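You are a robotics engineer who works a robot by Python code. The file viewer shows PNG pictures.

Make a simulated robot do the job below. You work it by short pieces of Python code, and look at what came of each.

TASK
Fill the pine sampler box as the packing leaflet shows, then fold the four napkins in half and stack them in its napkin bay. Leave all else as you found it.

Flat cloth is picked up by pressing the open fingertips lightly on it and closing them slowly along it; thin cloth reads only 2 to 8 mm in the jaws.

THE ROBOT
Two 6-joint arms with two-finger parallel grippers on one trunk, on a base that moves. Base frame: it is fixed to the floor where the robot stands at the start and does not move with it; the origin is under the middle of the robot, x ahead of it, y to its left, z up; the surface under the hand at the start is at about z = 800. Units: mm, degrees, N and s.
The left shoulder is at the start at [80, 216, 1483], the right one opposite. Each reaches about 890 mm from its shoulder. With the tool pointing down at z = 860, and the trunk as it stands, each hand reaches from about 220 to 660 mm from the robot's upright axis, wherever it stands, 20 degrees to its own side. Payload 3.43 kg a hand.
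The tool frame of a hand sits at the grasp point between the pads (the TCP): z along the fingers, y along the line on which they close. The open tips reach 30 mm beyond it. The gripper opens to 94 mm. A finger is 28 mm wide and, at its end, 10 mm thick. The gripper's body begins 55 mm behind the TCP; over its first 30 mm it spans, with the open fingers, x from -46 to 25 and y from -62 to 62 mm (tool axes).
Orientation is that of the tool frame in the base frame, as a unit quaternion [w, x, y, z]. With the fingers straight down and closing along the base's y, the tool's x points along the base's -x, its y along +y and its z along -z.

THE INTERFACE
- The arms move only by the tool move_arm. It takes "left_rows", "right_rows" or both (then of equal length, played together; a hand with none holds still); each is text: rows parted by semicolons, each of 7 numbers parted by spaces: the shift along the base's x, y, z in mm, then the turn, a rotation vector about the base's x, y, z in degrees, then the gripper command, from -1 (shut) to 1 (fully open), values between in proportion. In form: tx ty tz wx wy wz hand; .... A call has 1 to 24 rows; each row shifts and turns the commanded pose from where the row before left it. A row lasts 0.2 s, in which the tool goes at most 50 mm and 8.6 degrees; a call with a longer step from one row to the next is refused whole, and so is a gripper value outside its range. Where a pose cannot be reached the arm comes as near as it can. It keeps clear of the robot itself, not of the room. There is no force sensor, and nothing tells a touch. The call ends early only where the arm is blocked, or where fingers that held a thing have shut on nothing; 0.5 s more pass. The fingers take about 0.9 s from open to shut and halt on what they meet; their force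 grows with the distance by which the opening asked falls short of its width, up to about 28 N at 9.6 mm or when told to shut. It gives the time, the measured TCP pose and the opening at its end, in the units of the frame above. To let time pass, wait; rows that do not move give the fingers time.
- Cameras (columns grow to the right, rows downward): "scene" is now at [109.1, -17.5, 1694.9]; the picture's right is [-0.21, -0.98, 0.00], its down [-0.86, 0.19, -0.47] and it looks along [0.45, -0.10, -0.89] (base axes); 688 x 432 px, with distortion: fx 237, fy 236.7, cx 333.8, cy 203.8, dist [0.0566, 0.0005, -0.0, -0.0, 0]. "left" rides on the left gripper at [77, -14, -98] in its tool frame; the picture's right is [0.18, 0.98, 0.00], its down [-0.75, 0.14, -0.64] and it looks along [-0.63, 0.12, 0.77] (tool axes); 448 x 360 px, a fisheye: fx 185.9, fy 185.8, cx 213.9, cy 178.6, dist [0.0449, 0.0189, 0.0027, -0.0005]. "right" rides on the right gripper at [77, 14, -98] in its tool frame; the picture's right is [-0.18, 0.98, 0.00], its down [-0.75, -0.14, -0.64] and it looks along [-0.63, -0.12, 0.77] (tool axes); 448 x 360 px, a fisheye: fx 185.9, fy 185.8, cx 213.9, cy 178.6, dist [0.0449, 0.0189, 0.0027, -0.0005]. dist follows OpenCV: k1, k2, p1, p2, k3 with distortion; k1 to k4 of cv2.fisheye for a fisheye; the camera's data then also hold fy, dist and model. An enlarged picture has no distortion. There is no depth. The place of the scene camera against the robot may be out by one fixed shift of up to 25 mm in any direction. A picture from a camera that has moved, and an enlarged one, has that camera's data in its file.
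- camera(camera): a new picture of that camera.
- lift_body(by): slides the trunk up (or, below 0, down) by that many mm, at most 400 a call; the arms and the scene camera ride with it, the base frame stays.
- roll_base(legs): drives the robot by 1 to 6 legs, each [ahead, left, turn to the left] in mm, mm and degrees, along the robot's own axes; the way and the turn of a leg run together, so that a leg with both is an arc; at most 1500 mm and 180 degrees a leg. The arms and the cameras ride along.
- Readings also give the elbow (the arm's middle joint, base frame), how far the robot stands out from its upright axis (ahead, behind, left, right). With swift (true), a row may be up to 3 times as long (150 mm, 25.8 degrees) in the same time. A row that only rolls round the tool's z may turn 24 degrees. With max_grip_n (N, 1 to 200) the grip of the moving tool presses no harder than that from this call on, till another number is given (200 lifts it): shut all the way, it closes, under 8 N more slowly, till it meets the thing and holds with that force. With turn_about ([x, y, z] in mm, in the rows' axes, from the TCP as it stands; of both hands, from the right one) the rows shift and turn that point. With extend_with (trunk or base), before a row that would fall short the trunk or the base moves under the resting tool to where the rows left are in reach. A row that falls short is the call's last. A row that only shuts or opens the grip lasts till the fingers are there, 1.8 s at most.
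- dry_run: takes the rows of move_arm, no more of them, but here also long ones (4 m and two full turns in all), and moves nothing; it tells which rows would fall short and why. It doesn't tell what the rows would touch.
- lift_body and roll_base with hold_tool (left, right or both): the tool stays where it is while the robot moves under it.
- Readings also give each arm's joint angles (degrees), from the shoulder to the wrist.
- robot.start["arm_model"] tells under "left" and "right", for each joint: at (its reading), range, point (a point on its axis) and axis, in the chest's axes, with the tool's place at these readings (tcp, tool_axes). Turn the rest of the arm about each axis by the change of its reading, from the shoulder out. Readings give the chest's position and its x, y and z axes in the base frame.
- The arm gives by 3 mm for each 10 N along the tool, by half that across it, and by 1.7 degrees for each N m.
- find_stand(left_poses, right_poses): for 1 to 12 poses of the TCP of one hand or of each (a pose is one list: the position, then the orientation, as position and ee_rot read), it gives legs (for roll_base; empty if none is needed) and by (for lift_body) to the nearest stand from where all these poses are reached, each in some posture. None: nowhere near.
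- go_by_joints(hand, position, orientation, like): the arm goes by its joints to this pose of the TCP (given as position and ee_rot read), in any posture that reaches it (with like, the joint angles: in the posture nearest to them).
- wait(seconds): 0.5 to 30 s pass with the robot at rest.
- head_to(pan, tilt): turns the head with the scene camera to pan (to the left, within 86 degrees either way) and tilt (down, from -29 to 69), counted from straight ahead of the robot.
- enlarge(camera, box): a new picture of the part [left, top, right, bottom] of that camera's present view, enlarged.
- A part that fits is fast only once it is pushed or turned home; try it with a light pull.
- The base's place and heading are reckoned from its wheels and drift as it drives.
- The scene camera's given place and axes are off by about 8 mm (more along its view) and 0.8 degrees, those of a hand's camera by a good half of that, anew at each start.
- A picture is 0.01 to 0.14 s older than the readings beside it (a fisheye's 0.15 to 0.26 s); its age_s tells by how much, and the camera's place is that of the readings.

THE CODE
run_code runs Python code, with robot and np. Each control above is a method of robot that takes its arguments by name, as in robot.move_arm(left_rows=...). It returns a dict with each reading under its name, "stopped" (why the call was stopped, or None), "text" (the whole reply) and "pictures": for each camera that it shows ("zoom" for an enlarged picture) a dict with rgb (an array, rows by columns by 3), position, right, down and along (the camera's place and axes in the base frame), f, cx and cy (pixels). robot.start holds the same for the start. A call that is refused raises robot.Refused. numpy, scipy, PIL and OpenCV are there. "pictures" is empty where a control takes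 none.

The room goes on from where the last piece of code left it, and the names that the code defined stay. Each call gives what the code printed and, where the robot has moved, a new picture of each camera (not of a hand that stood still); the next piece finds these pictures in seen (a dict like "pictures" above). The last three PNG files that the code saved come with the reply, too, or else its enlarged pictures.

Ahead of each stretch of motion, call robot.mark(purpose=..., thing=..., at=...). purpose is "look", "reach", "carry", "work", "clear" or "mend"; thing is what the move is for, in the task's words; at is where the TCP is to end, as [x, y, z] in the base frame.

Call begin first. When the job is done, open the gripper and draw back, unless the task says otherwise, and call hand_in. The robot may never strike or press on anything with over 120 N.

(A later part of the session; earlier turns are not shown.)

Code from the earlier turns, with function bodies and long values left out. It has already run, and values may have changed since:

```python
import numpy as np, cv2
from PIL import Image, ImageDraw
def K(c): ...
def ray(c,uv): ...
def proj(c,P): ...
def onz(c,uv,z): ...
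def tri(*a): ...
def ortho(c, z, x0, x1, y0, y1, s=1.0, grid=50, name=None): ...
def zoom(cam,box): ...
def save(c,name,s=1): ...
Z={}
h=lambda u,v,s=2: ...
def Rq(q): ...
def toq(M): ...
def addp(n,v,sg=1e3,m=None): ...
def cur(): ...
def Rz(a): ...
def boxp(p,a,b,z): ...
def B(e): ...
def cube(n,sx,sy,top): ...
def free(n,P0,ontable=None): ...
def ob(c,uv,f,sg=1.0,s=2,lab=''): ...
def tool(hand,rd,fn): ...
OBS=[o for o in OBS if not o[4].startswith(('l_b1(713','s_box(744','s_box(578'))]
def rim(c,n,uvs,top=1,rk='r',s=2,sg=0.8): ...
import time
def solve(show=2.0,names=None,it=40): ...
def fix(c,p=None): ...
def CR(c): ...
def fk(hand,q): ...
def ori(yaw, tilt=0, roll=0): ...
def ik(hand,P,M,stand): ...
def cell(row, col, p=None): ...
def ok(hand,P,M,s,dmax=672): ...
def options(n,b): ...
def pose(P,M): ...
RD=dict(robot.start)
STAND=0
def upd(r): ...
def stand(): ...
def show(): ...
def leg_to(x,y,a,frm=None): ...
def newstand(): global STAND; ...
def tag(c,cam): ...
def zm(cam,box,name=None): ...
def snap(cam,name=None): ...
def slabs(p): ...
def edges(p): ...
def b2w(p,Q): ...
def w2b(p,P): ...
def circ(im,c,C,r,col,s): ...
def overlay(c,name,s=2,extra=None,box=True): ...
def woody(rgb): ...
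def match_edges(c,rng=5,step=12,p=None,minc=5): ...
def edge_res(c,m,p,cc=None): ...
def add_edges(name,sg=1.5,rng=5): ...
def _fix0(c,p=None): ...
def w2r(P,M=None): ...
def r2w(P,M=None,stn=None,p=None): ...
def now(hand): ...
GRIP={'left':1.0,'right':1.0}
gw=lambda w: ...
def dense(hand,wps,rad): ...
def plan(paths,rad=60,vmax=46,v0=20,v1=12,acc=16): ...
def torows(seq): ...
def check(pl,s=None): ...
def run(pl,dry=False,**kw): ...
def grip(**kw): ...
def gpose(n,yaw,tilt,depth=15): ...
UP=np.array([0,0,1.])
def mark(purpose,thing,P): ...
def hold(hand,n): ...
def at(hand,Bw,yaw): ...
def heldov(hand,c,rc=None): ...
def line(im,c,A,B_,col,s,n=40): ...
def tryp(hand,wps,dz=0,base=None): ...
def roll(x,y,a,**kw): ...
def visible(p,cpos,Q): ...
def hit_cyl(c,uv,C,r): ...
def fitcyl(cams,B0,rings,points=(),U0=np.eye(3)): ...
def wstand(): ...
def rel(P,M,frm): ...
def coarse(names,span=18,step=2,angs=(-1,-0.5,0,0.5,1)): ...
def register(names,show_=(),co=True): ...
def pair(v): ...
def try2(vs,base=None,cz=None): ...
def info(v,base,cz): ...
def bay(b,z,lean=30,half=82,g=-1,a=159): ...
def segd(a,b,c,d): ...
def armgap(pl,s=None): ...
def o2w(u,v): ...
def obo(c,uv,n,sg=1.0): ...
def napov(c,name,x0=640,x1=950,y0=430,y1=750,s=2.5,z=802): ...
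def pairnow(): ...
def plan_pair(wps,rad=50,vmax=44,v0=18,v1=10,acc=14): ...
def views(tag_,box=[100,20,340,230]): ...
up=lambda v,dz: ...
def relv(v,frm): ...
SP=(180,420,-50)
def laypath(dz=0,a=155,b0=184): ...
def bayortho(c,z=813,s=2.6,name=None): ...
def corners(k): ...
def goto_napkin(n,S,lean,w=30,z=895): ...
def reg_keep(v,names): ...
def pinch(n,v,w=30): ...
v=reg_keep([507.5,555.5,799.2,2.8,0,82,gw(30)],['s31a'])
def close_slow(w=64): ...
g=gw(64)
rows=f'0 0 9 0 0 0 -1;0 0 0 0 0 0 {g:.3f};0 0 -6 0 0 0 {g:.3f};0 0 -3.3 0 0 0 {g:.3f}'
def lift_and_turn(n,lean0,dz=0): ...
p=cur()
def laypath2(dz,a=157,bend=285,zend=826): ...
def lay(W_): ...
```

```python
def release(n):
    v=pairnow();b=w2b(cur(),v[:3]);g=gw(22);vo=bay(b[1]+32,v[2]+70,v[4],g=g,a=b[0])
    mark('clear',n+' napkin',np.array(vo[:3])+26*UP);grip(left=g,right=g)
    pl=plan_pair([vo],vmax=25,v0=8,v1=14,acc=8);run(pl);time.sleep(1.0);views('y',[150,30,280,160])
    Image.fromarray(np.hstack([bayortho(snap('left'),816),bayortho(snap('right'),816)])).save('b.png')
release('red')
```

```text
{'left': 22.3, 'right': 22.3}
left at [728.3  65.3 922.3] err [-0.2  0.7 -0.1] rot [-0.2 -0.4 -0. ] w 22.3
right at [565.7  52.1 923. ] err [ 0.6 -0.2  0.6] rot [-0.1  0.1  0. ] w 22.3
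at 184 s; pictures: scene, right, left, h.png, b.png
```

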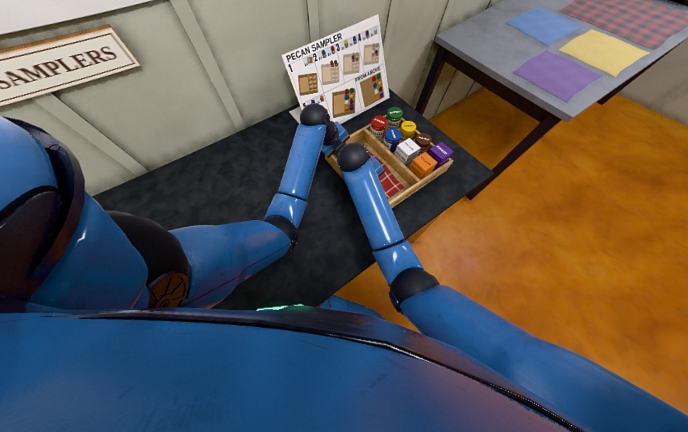

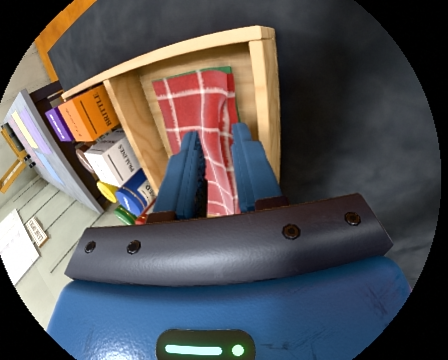

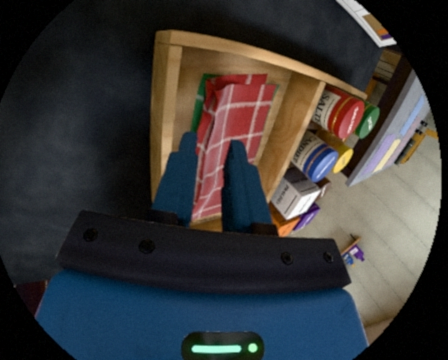

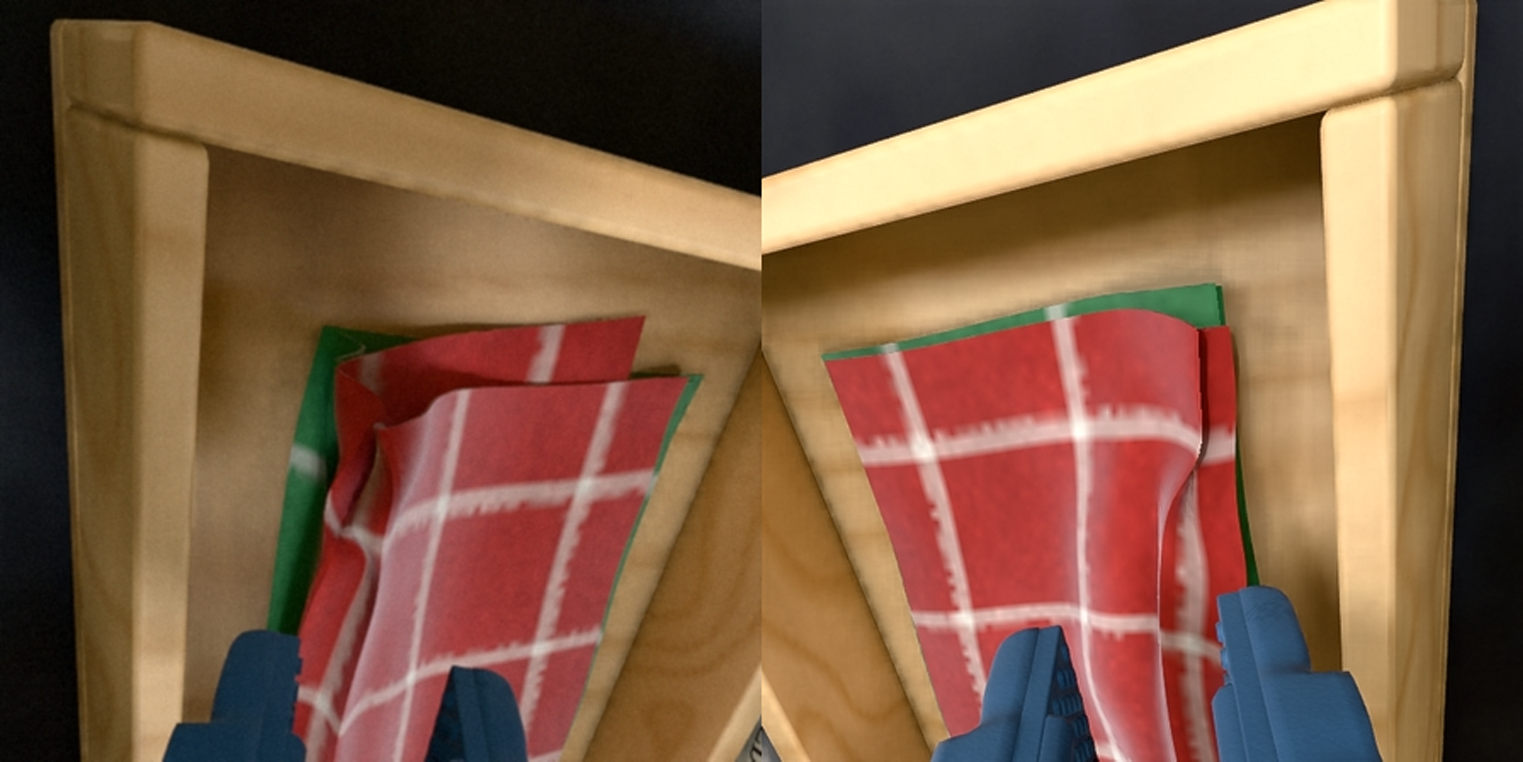

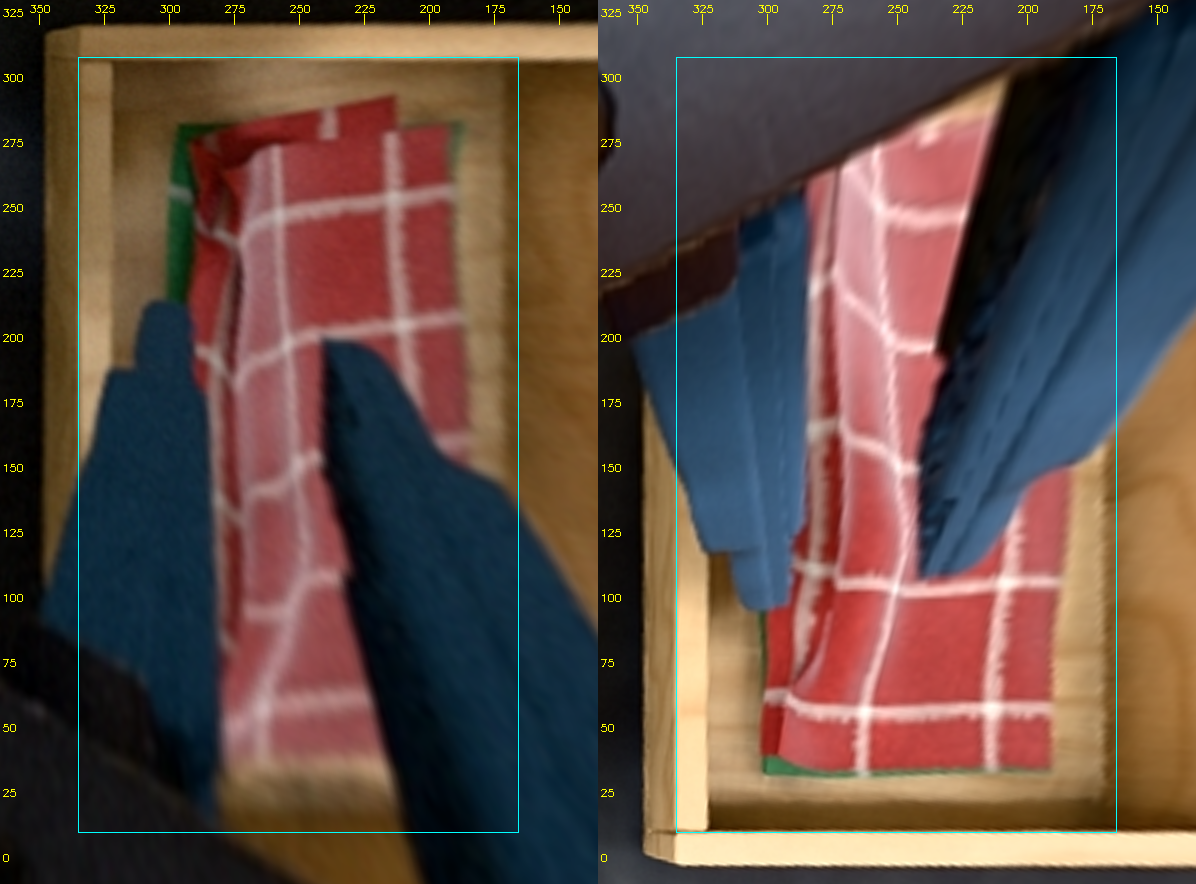

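```python
g=gw(22);a_=157
W_=[bay(232,850,20,g=g,a=a_),bay(230,832,20,g=g,a=a_),bay(244,828,20,g=g,a=a_),bay(286,826,20,g=g,a=a_),bay(296,850,22,g=g,a=a_),bay(317,896,24,g=g,a=a_)]
pl=plan_pair(W_,rad=[20,6,6,4,10],vmax=17,v0=12,v1=14,acc=8);check(pl);print(armgap(pl))
t=robot.dry_run(**{hd+'_rows':';'.join(torows(pl[hd])[:24]) for hd in pl})['text'];print(t)
assert 'short' not in t
mark('work','red napkin',np.array(W_[3][:3])+28*UP);run(pl);time.sleep(1.0);views('y',[150,30,280,160])
Image.fromarray(np.hstack([bayortho(snap('left'),816),bayortho(snap('right'),816)])).save('b.png')
```

```text
left 16 rows dmax 639 elbow low [ 503.   371.7 1035.8] qmin [  -4.3   20.5    0.    54.4   10.8  -90.3 -126.4] qmax [   2.6   36.3    0.    88.9   15.7  -73.4 -123.4]
right 16 rows dmax 613 elbow low [ 241.2  186.1 1047.1] qmin [ -40.3   24.3    0.    65.3  -25.6 -100.8  -25.1] qmax [-29.   29.7   0.   83.6 -18.1 -86.2 -19.7]
129
every row is in reach
left at [728.6  64.2 923.8] err [ 0.2 -0.3  0.4] rot [0.2 0.1 0. ] w 22.3
right at [564.3  52.  923.6] err [-0.6 -0.2  0.2] rot [ 0.2 -0.5  0. ] w 22.3
at 188 s; pictures: scene, h.png, b.png
```

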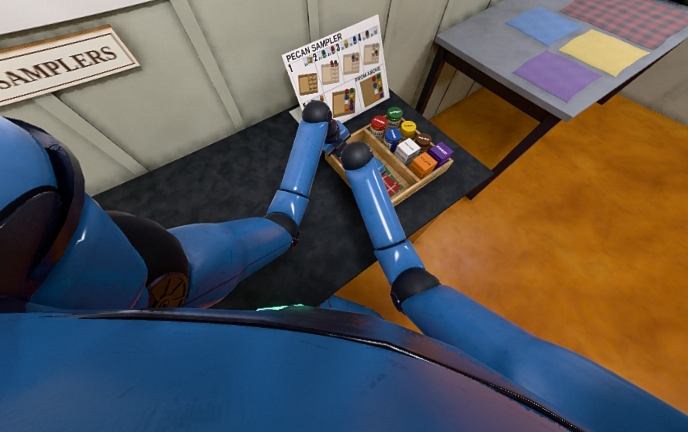

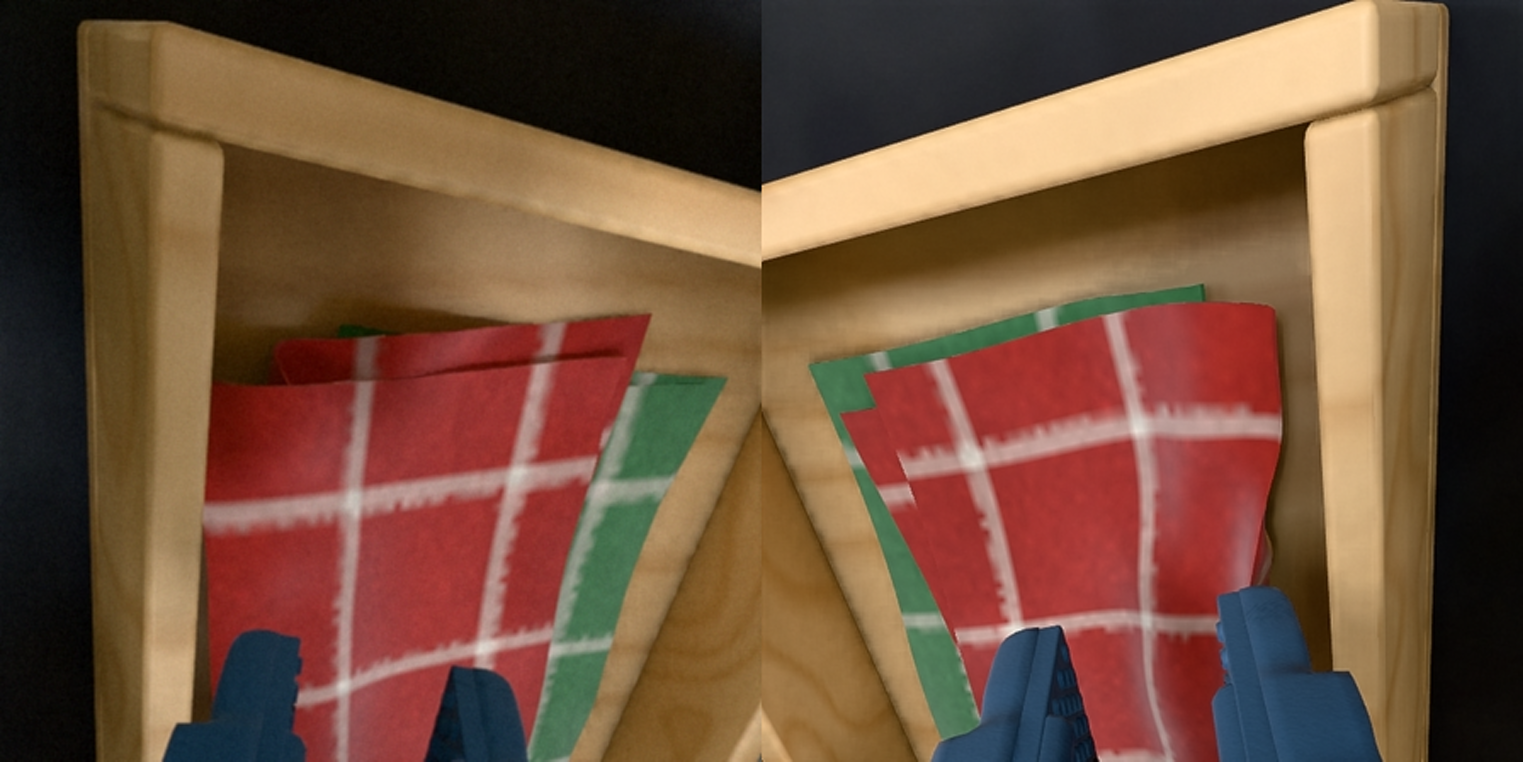

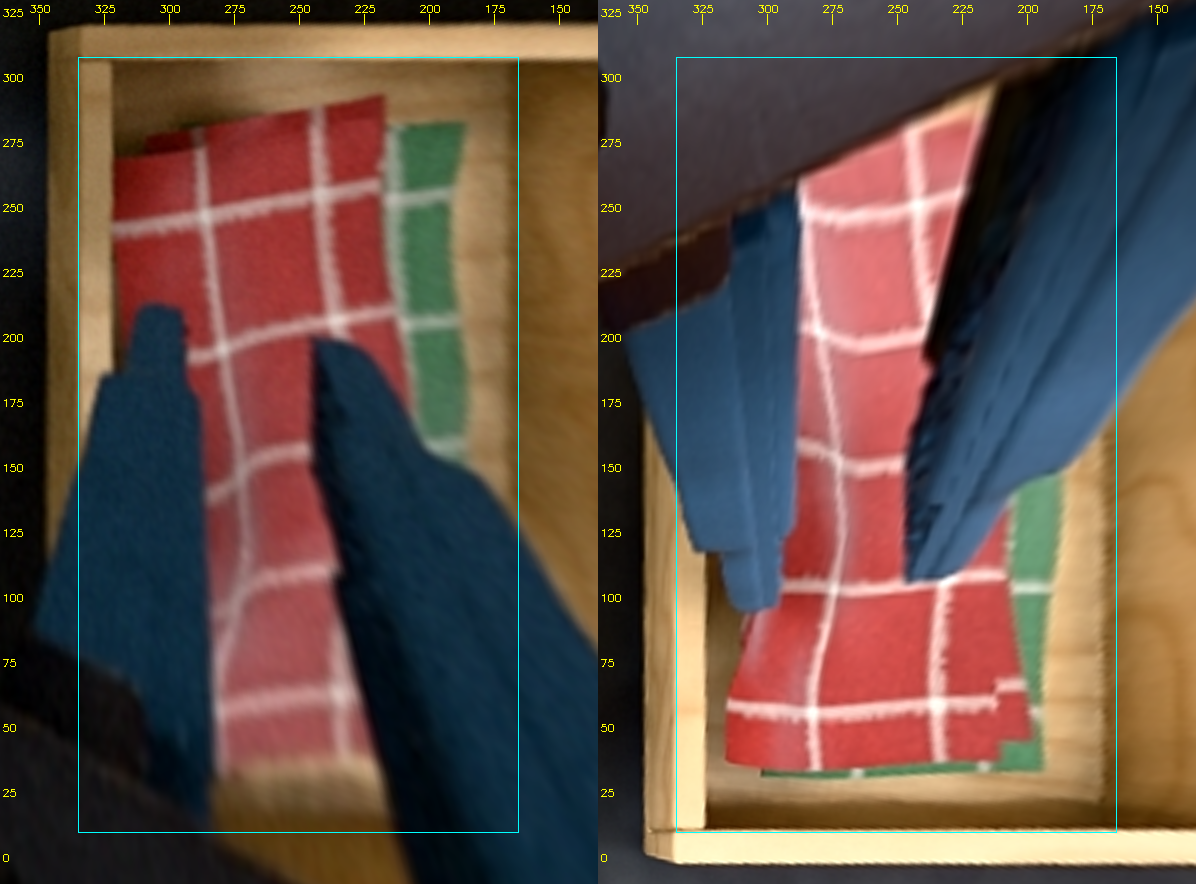

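```python
goto_napkin('cream',(-5,730,10),10,w=64)
snap('left','l33raw');snap('right','r33raw')
a=ortho(fix(Z['l33raw']),802,330,640,700,1020,2.5,50);b=ortho(fix(Z['r33raw']),802,330,640,700,1020,2.5,50);Image.fromarray(np.hstack([a,b])).save('a.png')
save(zm('scene',[540,170,680,300],'s33a'),'b.png',2)
```

```text
left 7 rows dmax 542 elbow low [ 442.3  394.7 1014.3] qmin [ -13.4   11.4    0.    87.8   -0.8 -107.2 -125.7] qmax [  2.1  21.8   0.  105.7  14.5 -90.5 -85.9]
right 7 rows dmax 555 elbow low [ 161.1  171.5 1015.1] qmin [ -39.5   11.8    0.    84.2  -23.3 -108.6  -58. ] qmax [ -25.3   24.1    0.   105.2   -5.9 -100.6  -20.2]
133
every row is in reach
left at [601.4 107.5 924.4] err [ 0.   0.  -0.1] rot [-0.2 -0.1 -0. ] w 63.8
right at [461.4  22.1 924.4] err [-0.1  0.2 -0.1] rot [-0.3 -0.1 -0. ] w 64.3
[4.2, 729.2, 6.3]
at 193 s; pictures: scene, right, left, a.png, b.png
```

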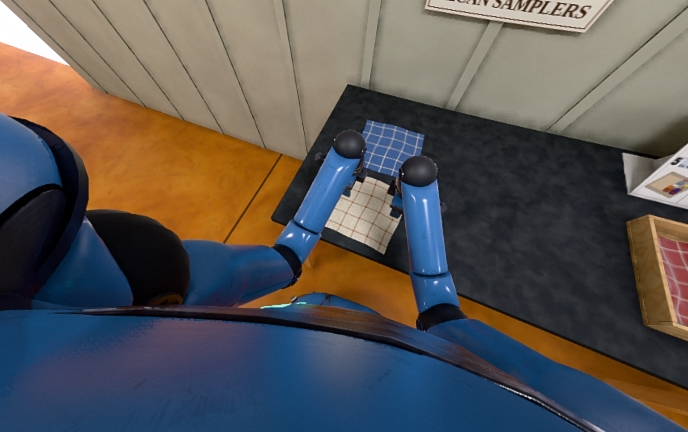

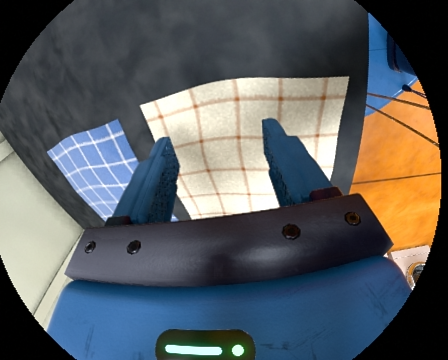

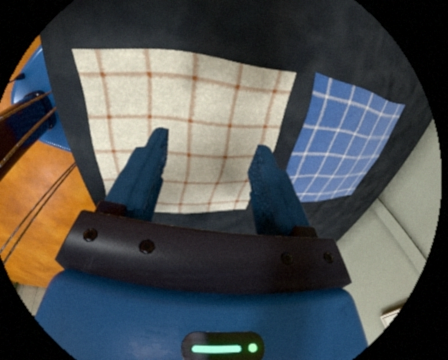

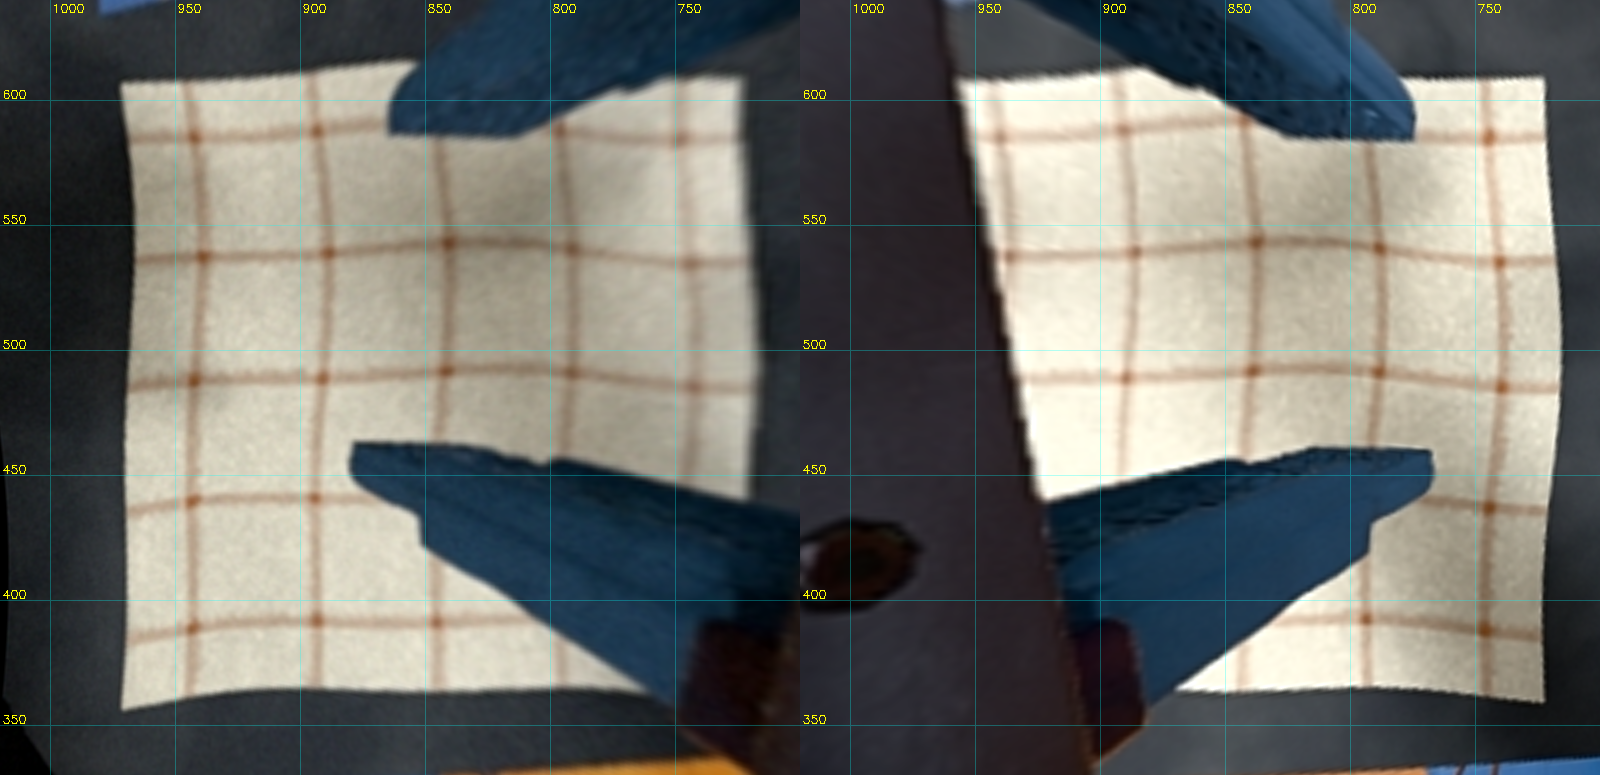

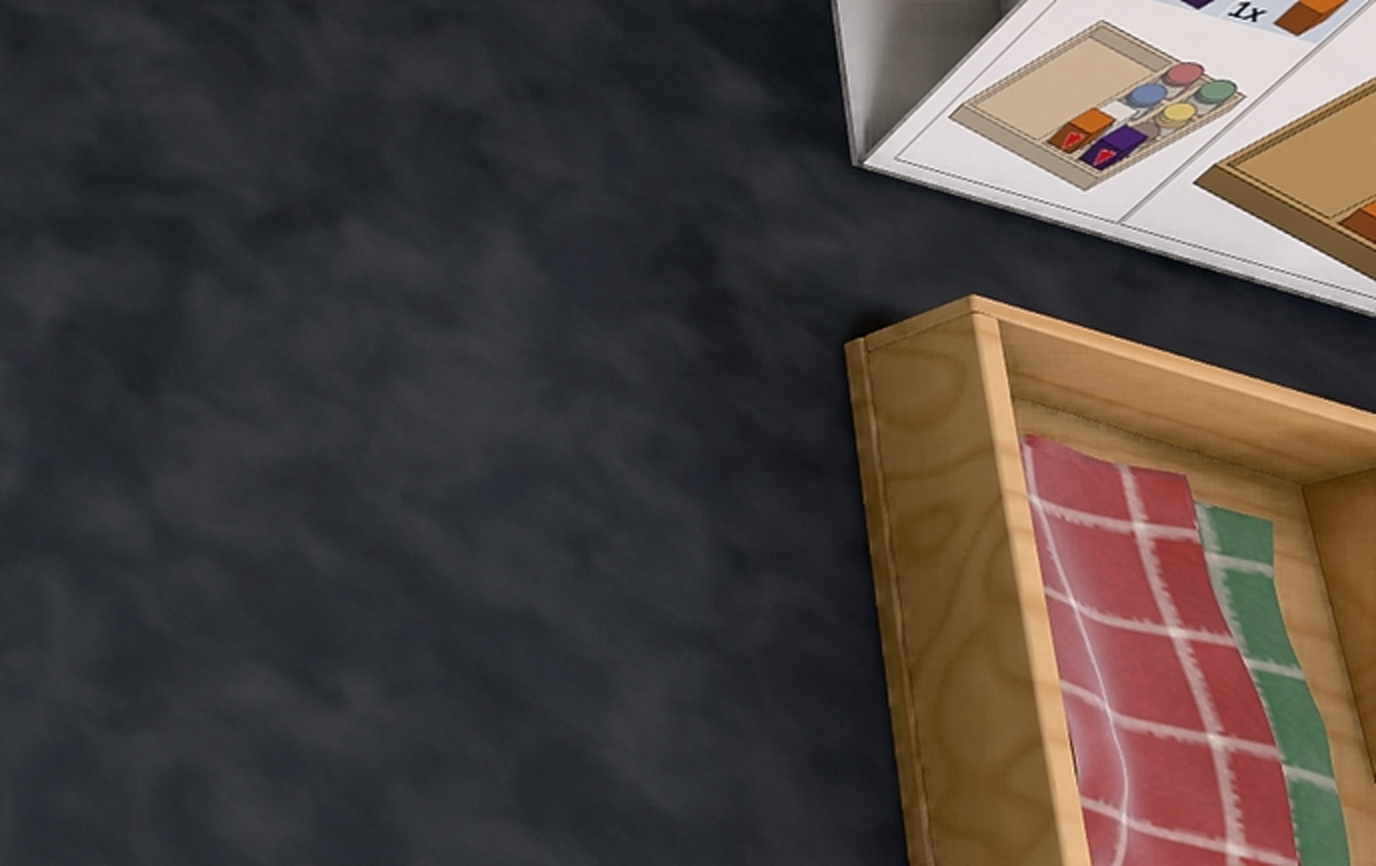

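```python
def reg_corners(v,obs):
    P,M=w2r(v[:3],Rz(v[3]))
    new=[(c,proj(fix(c),[*xy,802])[0],free('k'+n,xy,1.5),1.5,n) for c,n,xy in obs];OBS.extend(new);solve(3.5,[f'st{STAND}'])
    P,M=r2w(P,M);return [*P,np.degrees(np.arctan2(M[1,0],M[0,0])),*v[4:]]
v=reg_corners([487,842.7,799.0,0.2,0,82,gw(64)],[(Z['l33raw'],'cFL',(607,971.5)),(Z['l33raw'],'cNL',(356,971.5)),(Z['r33raw'],'cFR',(609.5,722)),(Z['r33raw'],'cNR',(359,722))]);print(v)
def pinch(n,v):
    pl=plan_pair([up(v,30),v],rad=20,v1=3,acc=9);check(pl);run(pl)
    mark('work',n+' napkin',np.array(v[:3])+32*UP);close_slow()
pinch('cream',v)
```

```text
it 2 rms 0.6978092357040604 extra 0.39234544795879417 t 5.1424970626831055
st10_x=-4.73±1.47, st10_y=4.65±3.16, st10_a=1.72±0.35
[np.float64(483.8585855698243), np.float64(851.4464693189929), np.float64(799.0), np.float64(0.7443106590199324), 0, 82, 0.36170212765957444]
left 7 rows dmax 545 elbow low [ 164.4  938.3 1013.6] qmin [ -13.9   11.     0.    87.    -1.  -107.   -86. ] qmax [-11.3  12.9   0.  106.2  -0.  -99.7 -85.3]
right 7 rows dmax 553 elbow low [ 198.   579.2 1013.9] qmin [ -25.1   11.2    0.    84.7   -6.1 -108.4  -58.4] qmax [-24.3  14.5   0.  105.9   0.  -99.1 -58.2]
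left at [482.1 934.2 831.3] err [-0.7  0.7  2.3] rot [-0.1 -0.2 -0. ] w 63.6
right at [483.9 769.9 831.3] err [-1.   0.4  2.3] rot [ 0.1 -0.1 -0. ] w 64.1
1.9 1.9 [490.8, 914.8, 831.2] [488.1, 750.9, 831.3]
at 200 s; pictures: scene, right, left, a.png, b.png
```

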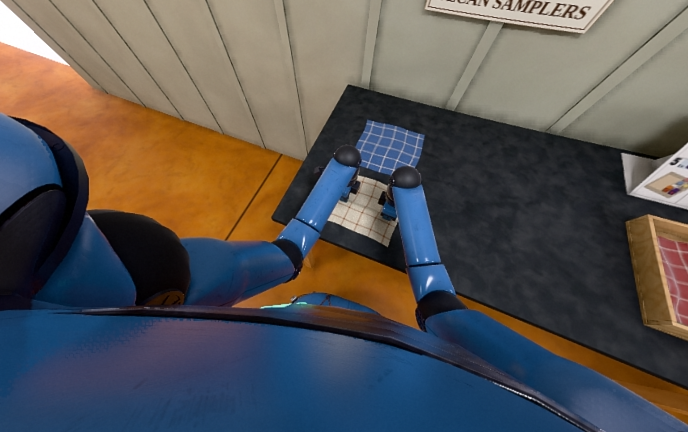

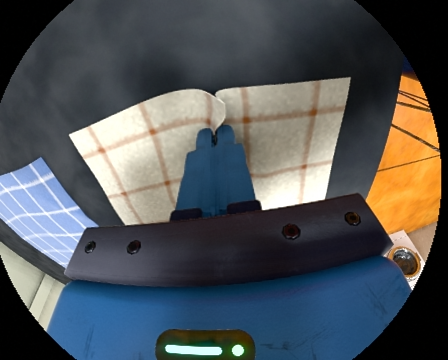

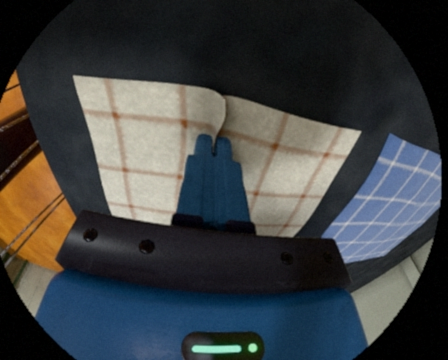

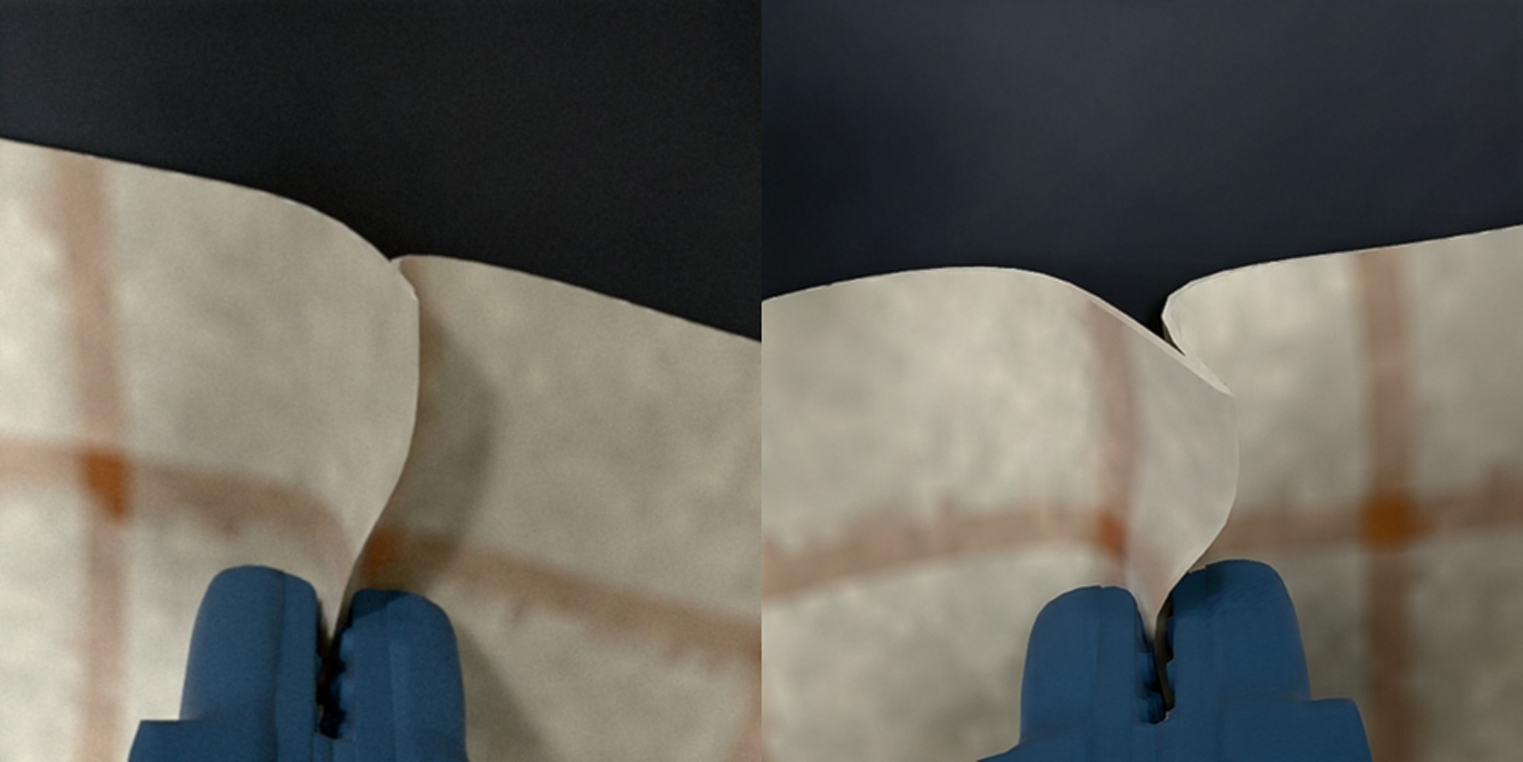

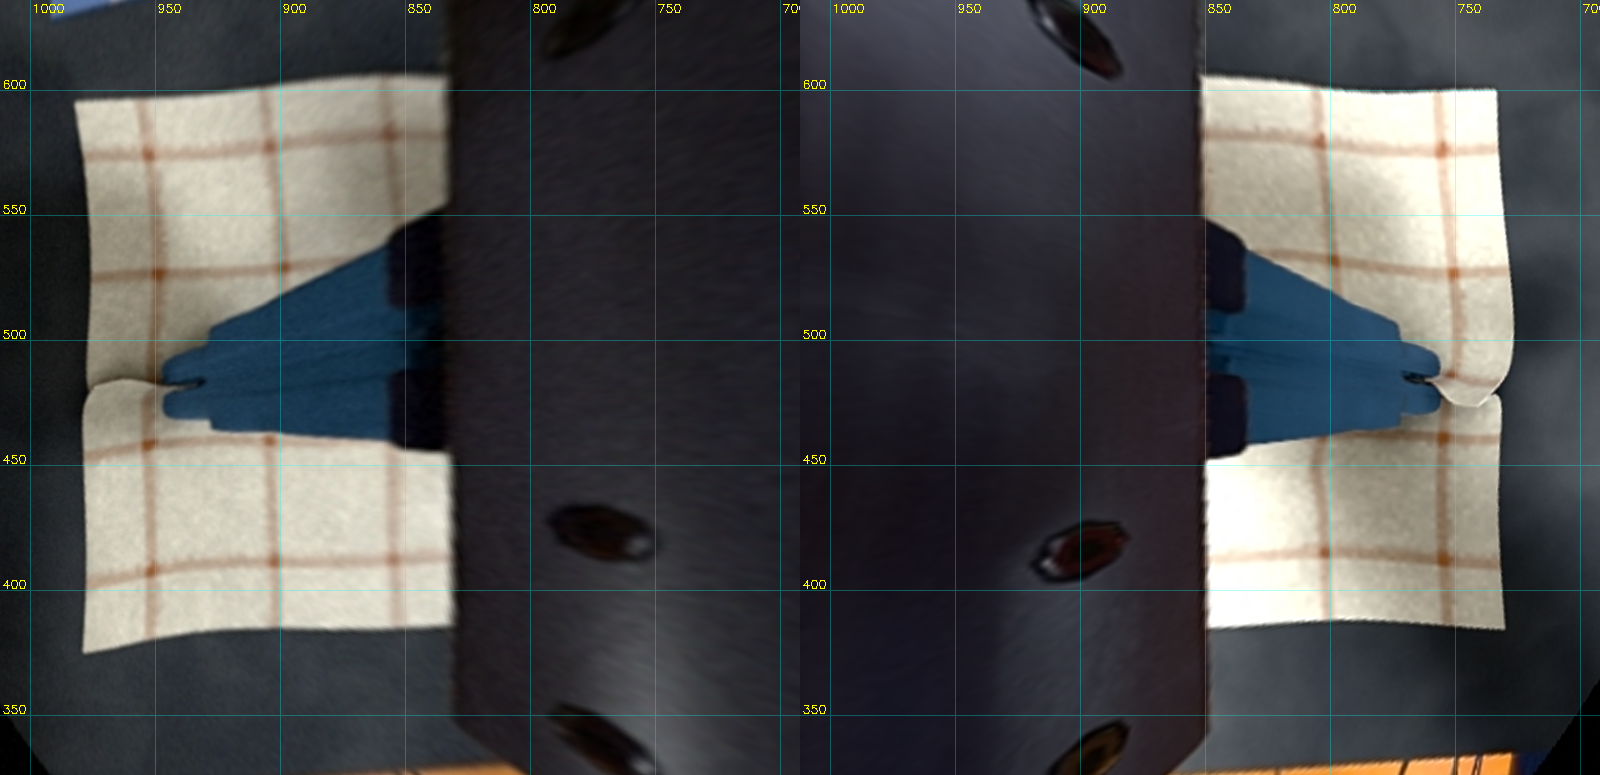

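```python
def lift_and_turn(n,lean0,dz=0,zc=1000):
    v=pairnow();v[2]=803.3;v[4]=0;v[5]=82
    vh=relv(bay(255,zc,25,a=152),SP);v1=up(v,130);v1[4]=lean0
    pl=plan_pair([v1,vh],rad=25,vmax=32,v0=10,v1=14,acc=9);check(pl);print(armgap(pl))
    t=robot.dry_run(**{hd+'_rows':';'.join(torows(pl[hd])[:24]) for hd in pl})['text'];print(t)
    assert 'short' not in t
    mark('work',n+' napkin',np.array(vh[:3])+27*UP);run(pl)
    assert min(RD['left_gripper_width'],RD['right_gripper_width'])>0.8
    mark('carry',n+' napkin',np.array(bay(282,850+dz)[:3]));roll(*SP);time.sleep(1.0)
    k=f'{STAND}';snap('left','lp'+k);snap('right','rp'+k);zm('scene',[250,100,480,290],'sp'+k)
    register(['lp'+k,'rp'+k,'sp'+k])
    overlay(Z['sp'+k],'a.png');overlay(zm('left',[125,20,285,180],'lz'+k),'b.png');overlay(zm('right',[150,20,310,180],'rz'+k),'c.png');print(pairnow(),w2b(cur(),pairnow()[:3]))
lift_and_turn('cream',19,6)
```

```text
left 14 rows dmax 543 elbow low [ 137.1  944.8 1006.3] qmin [ -12.     6.5    0.    87.6   -1.3 -105.4 -119.2] qmax [ -1.5  33.5   0.  116.7  14.  -99.7 -85.8]
right 14 rows dmax 551 elbow low [ 185.9  580.3 1011.1] qmin [ -33.7    9.6    0.    85.5  -25.1 -111.   -58.4] qmax [-24.4  32.1   0.  112.7   0.3 -99.5 -32. ]
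141
every row is in reach
left at [ 645.   978.5 1025.3] err [ 1.6  0.6 -1.9] rot [0.1 0.1 0. ] w 1.9
right at [ 569.1  832.8 1025.3] err [ 1.8  0.2 -1.9] rot [-0.4 -0.3 -0.1] w 1.9
[185.5, 411.3, -49.8]
coarse 10791 2.0 -6.0 0
lp11 115 rms 0.9
rp11 121 rms 0.65
sp11 99 rms 0.59
it 1 rms 0.6966192929197794 extra 0.400100540867803 t 3.9207987785339355
ox=514.91±0.16, oy=-281.81±0.16, yaw=4.31±0.03, zt=800.75±0.42, st11_x=8.58±0.80, st11_y=6.24±0.73, st11_a=1.47±0.09
lp11 115 rms 0.71
rp11 122 rms 0.59
sp11 99 rms 0.39
it 1 rms 0.6970899961780838 extra 0.3972625791126668 t 3.9211947917938232
ox=514.90±0.16, oy=-281.82±0.16, yaw=4.31±0.03, zt=800.75±0.42, st11_x=8.94±0.79, st11_y=6.56±0.72, st11_a=1.43±0.09
[675.1  -5.2 998.  -83.9  25.1  82.1  -1. ] [180.6 263.8 197.2]
at 209 s; pictures: scene, right, left, a.png, b.png, c.png
```

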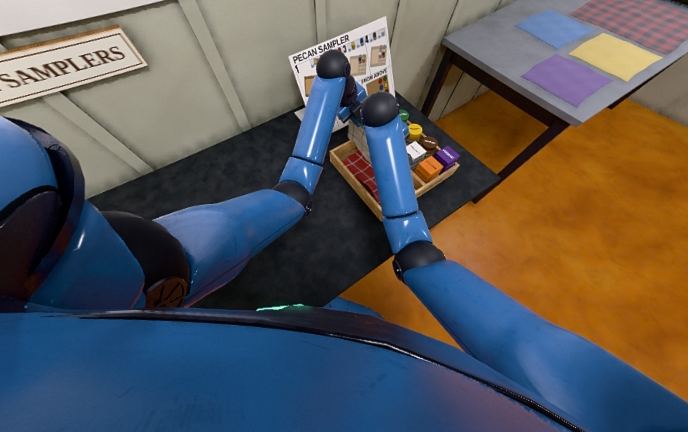

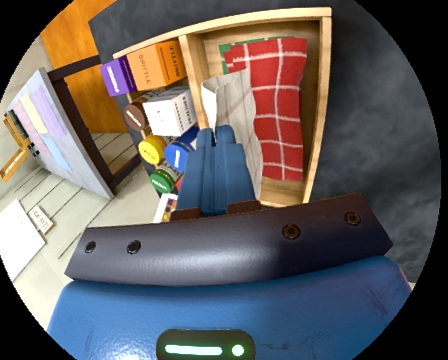

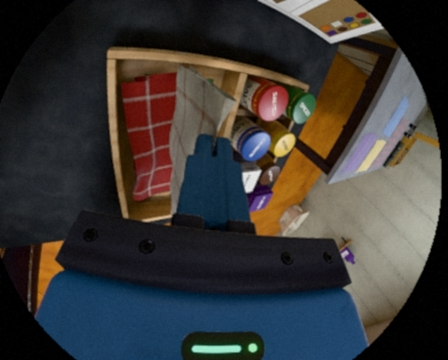

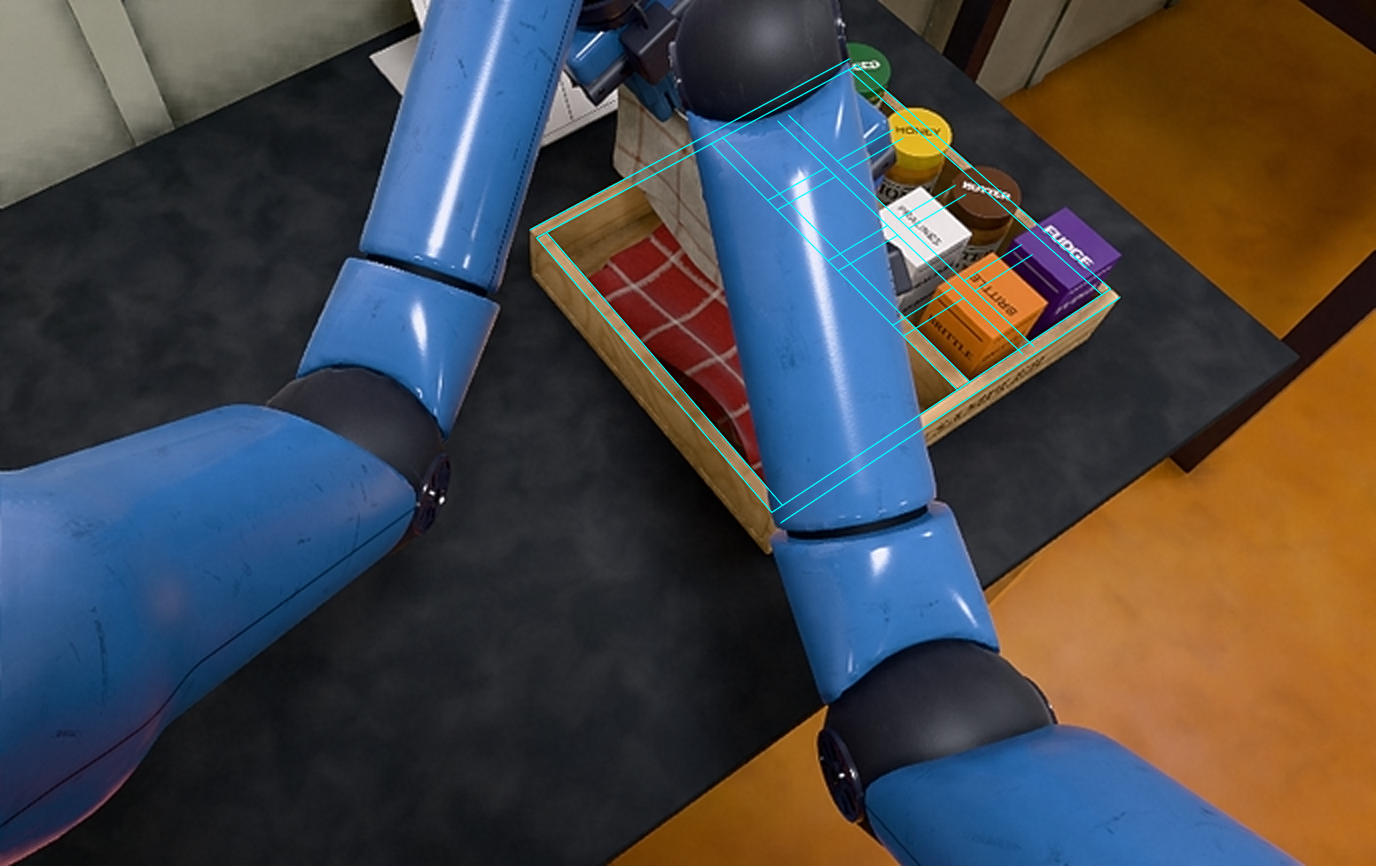

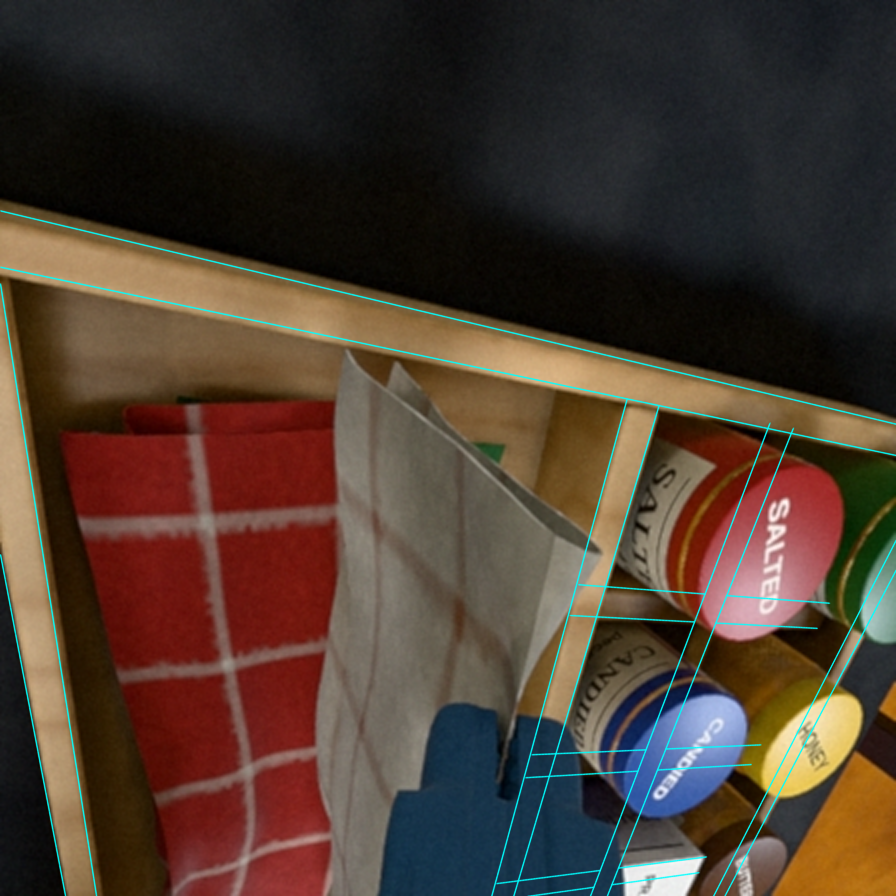

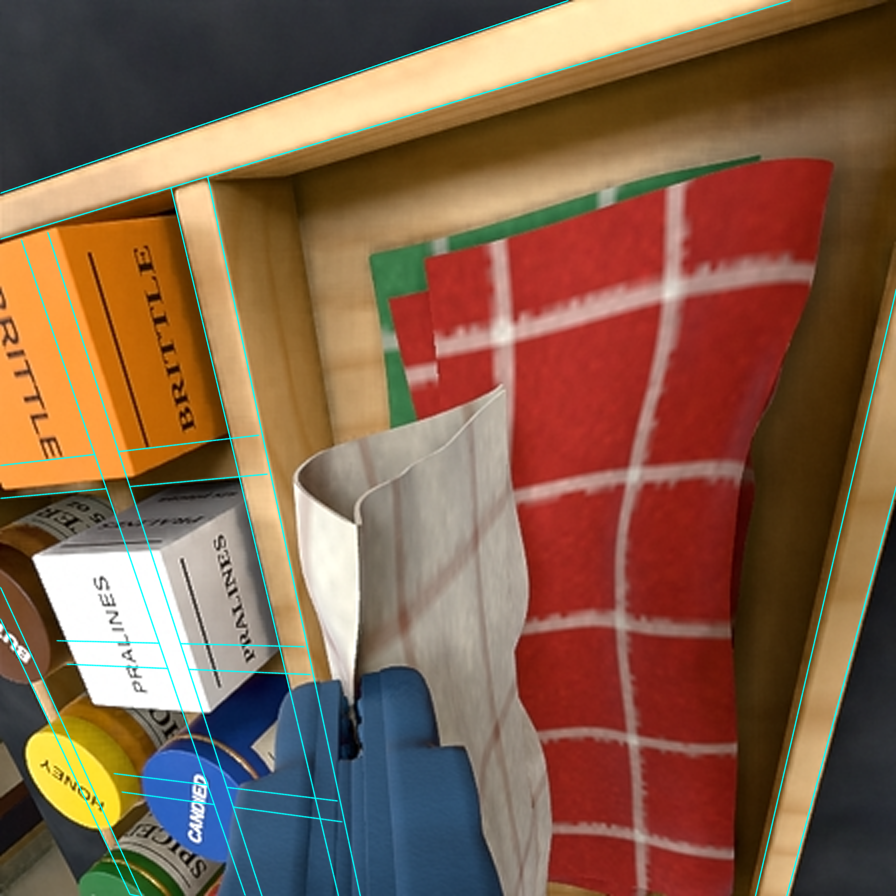

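```python
a_=158
W_=[bay(222,955,25,a=a_),bay(196,940,25,a=a_),bay(190,930,25,a=a_),bay(202,917,25,a=a_),bay(230,892,25,a=a_),bay(262,860,26,a=a_),bay(289,832,26,a=a_)]
lay(W_)
```

```text
left 18 rows dmax 615 elbow low [ 508.3  356.7 1040.3] qmin [  -7.2   22.     0.    64.3   12.4  -99.5 -126.8] qmax [  -1.4   38.9    0.    87.    15.3  -76.1 -119.3]
right 18 rows dmax 581 elbow low [ 233.7  173.  1037.9] qmin [ -36.4   21.2    0.    76.4  -25.3 -110.4  -32.6] qmax [-26.1  32.1   0.   89.6 -22.6 -89.8 -17.9]
133
every row is in reach
left at [732.   38.2 859.5] err [0.5 0.6 0.5] rot [-0.1  0.2 -0.1] w 1.9
right at [568.7  25.8 859.2] err [0.7 0.6 0.2] rot [0.1 0.3 0.2] w 1.9
at 213 s; pictures: scene, right, left, h.png, a.png
```

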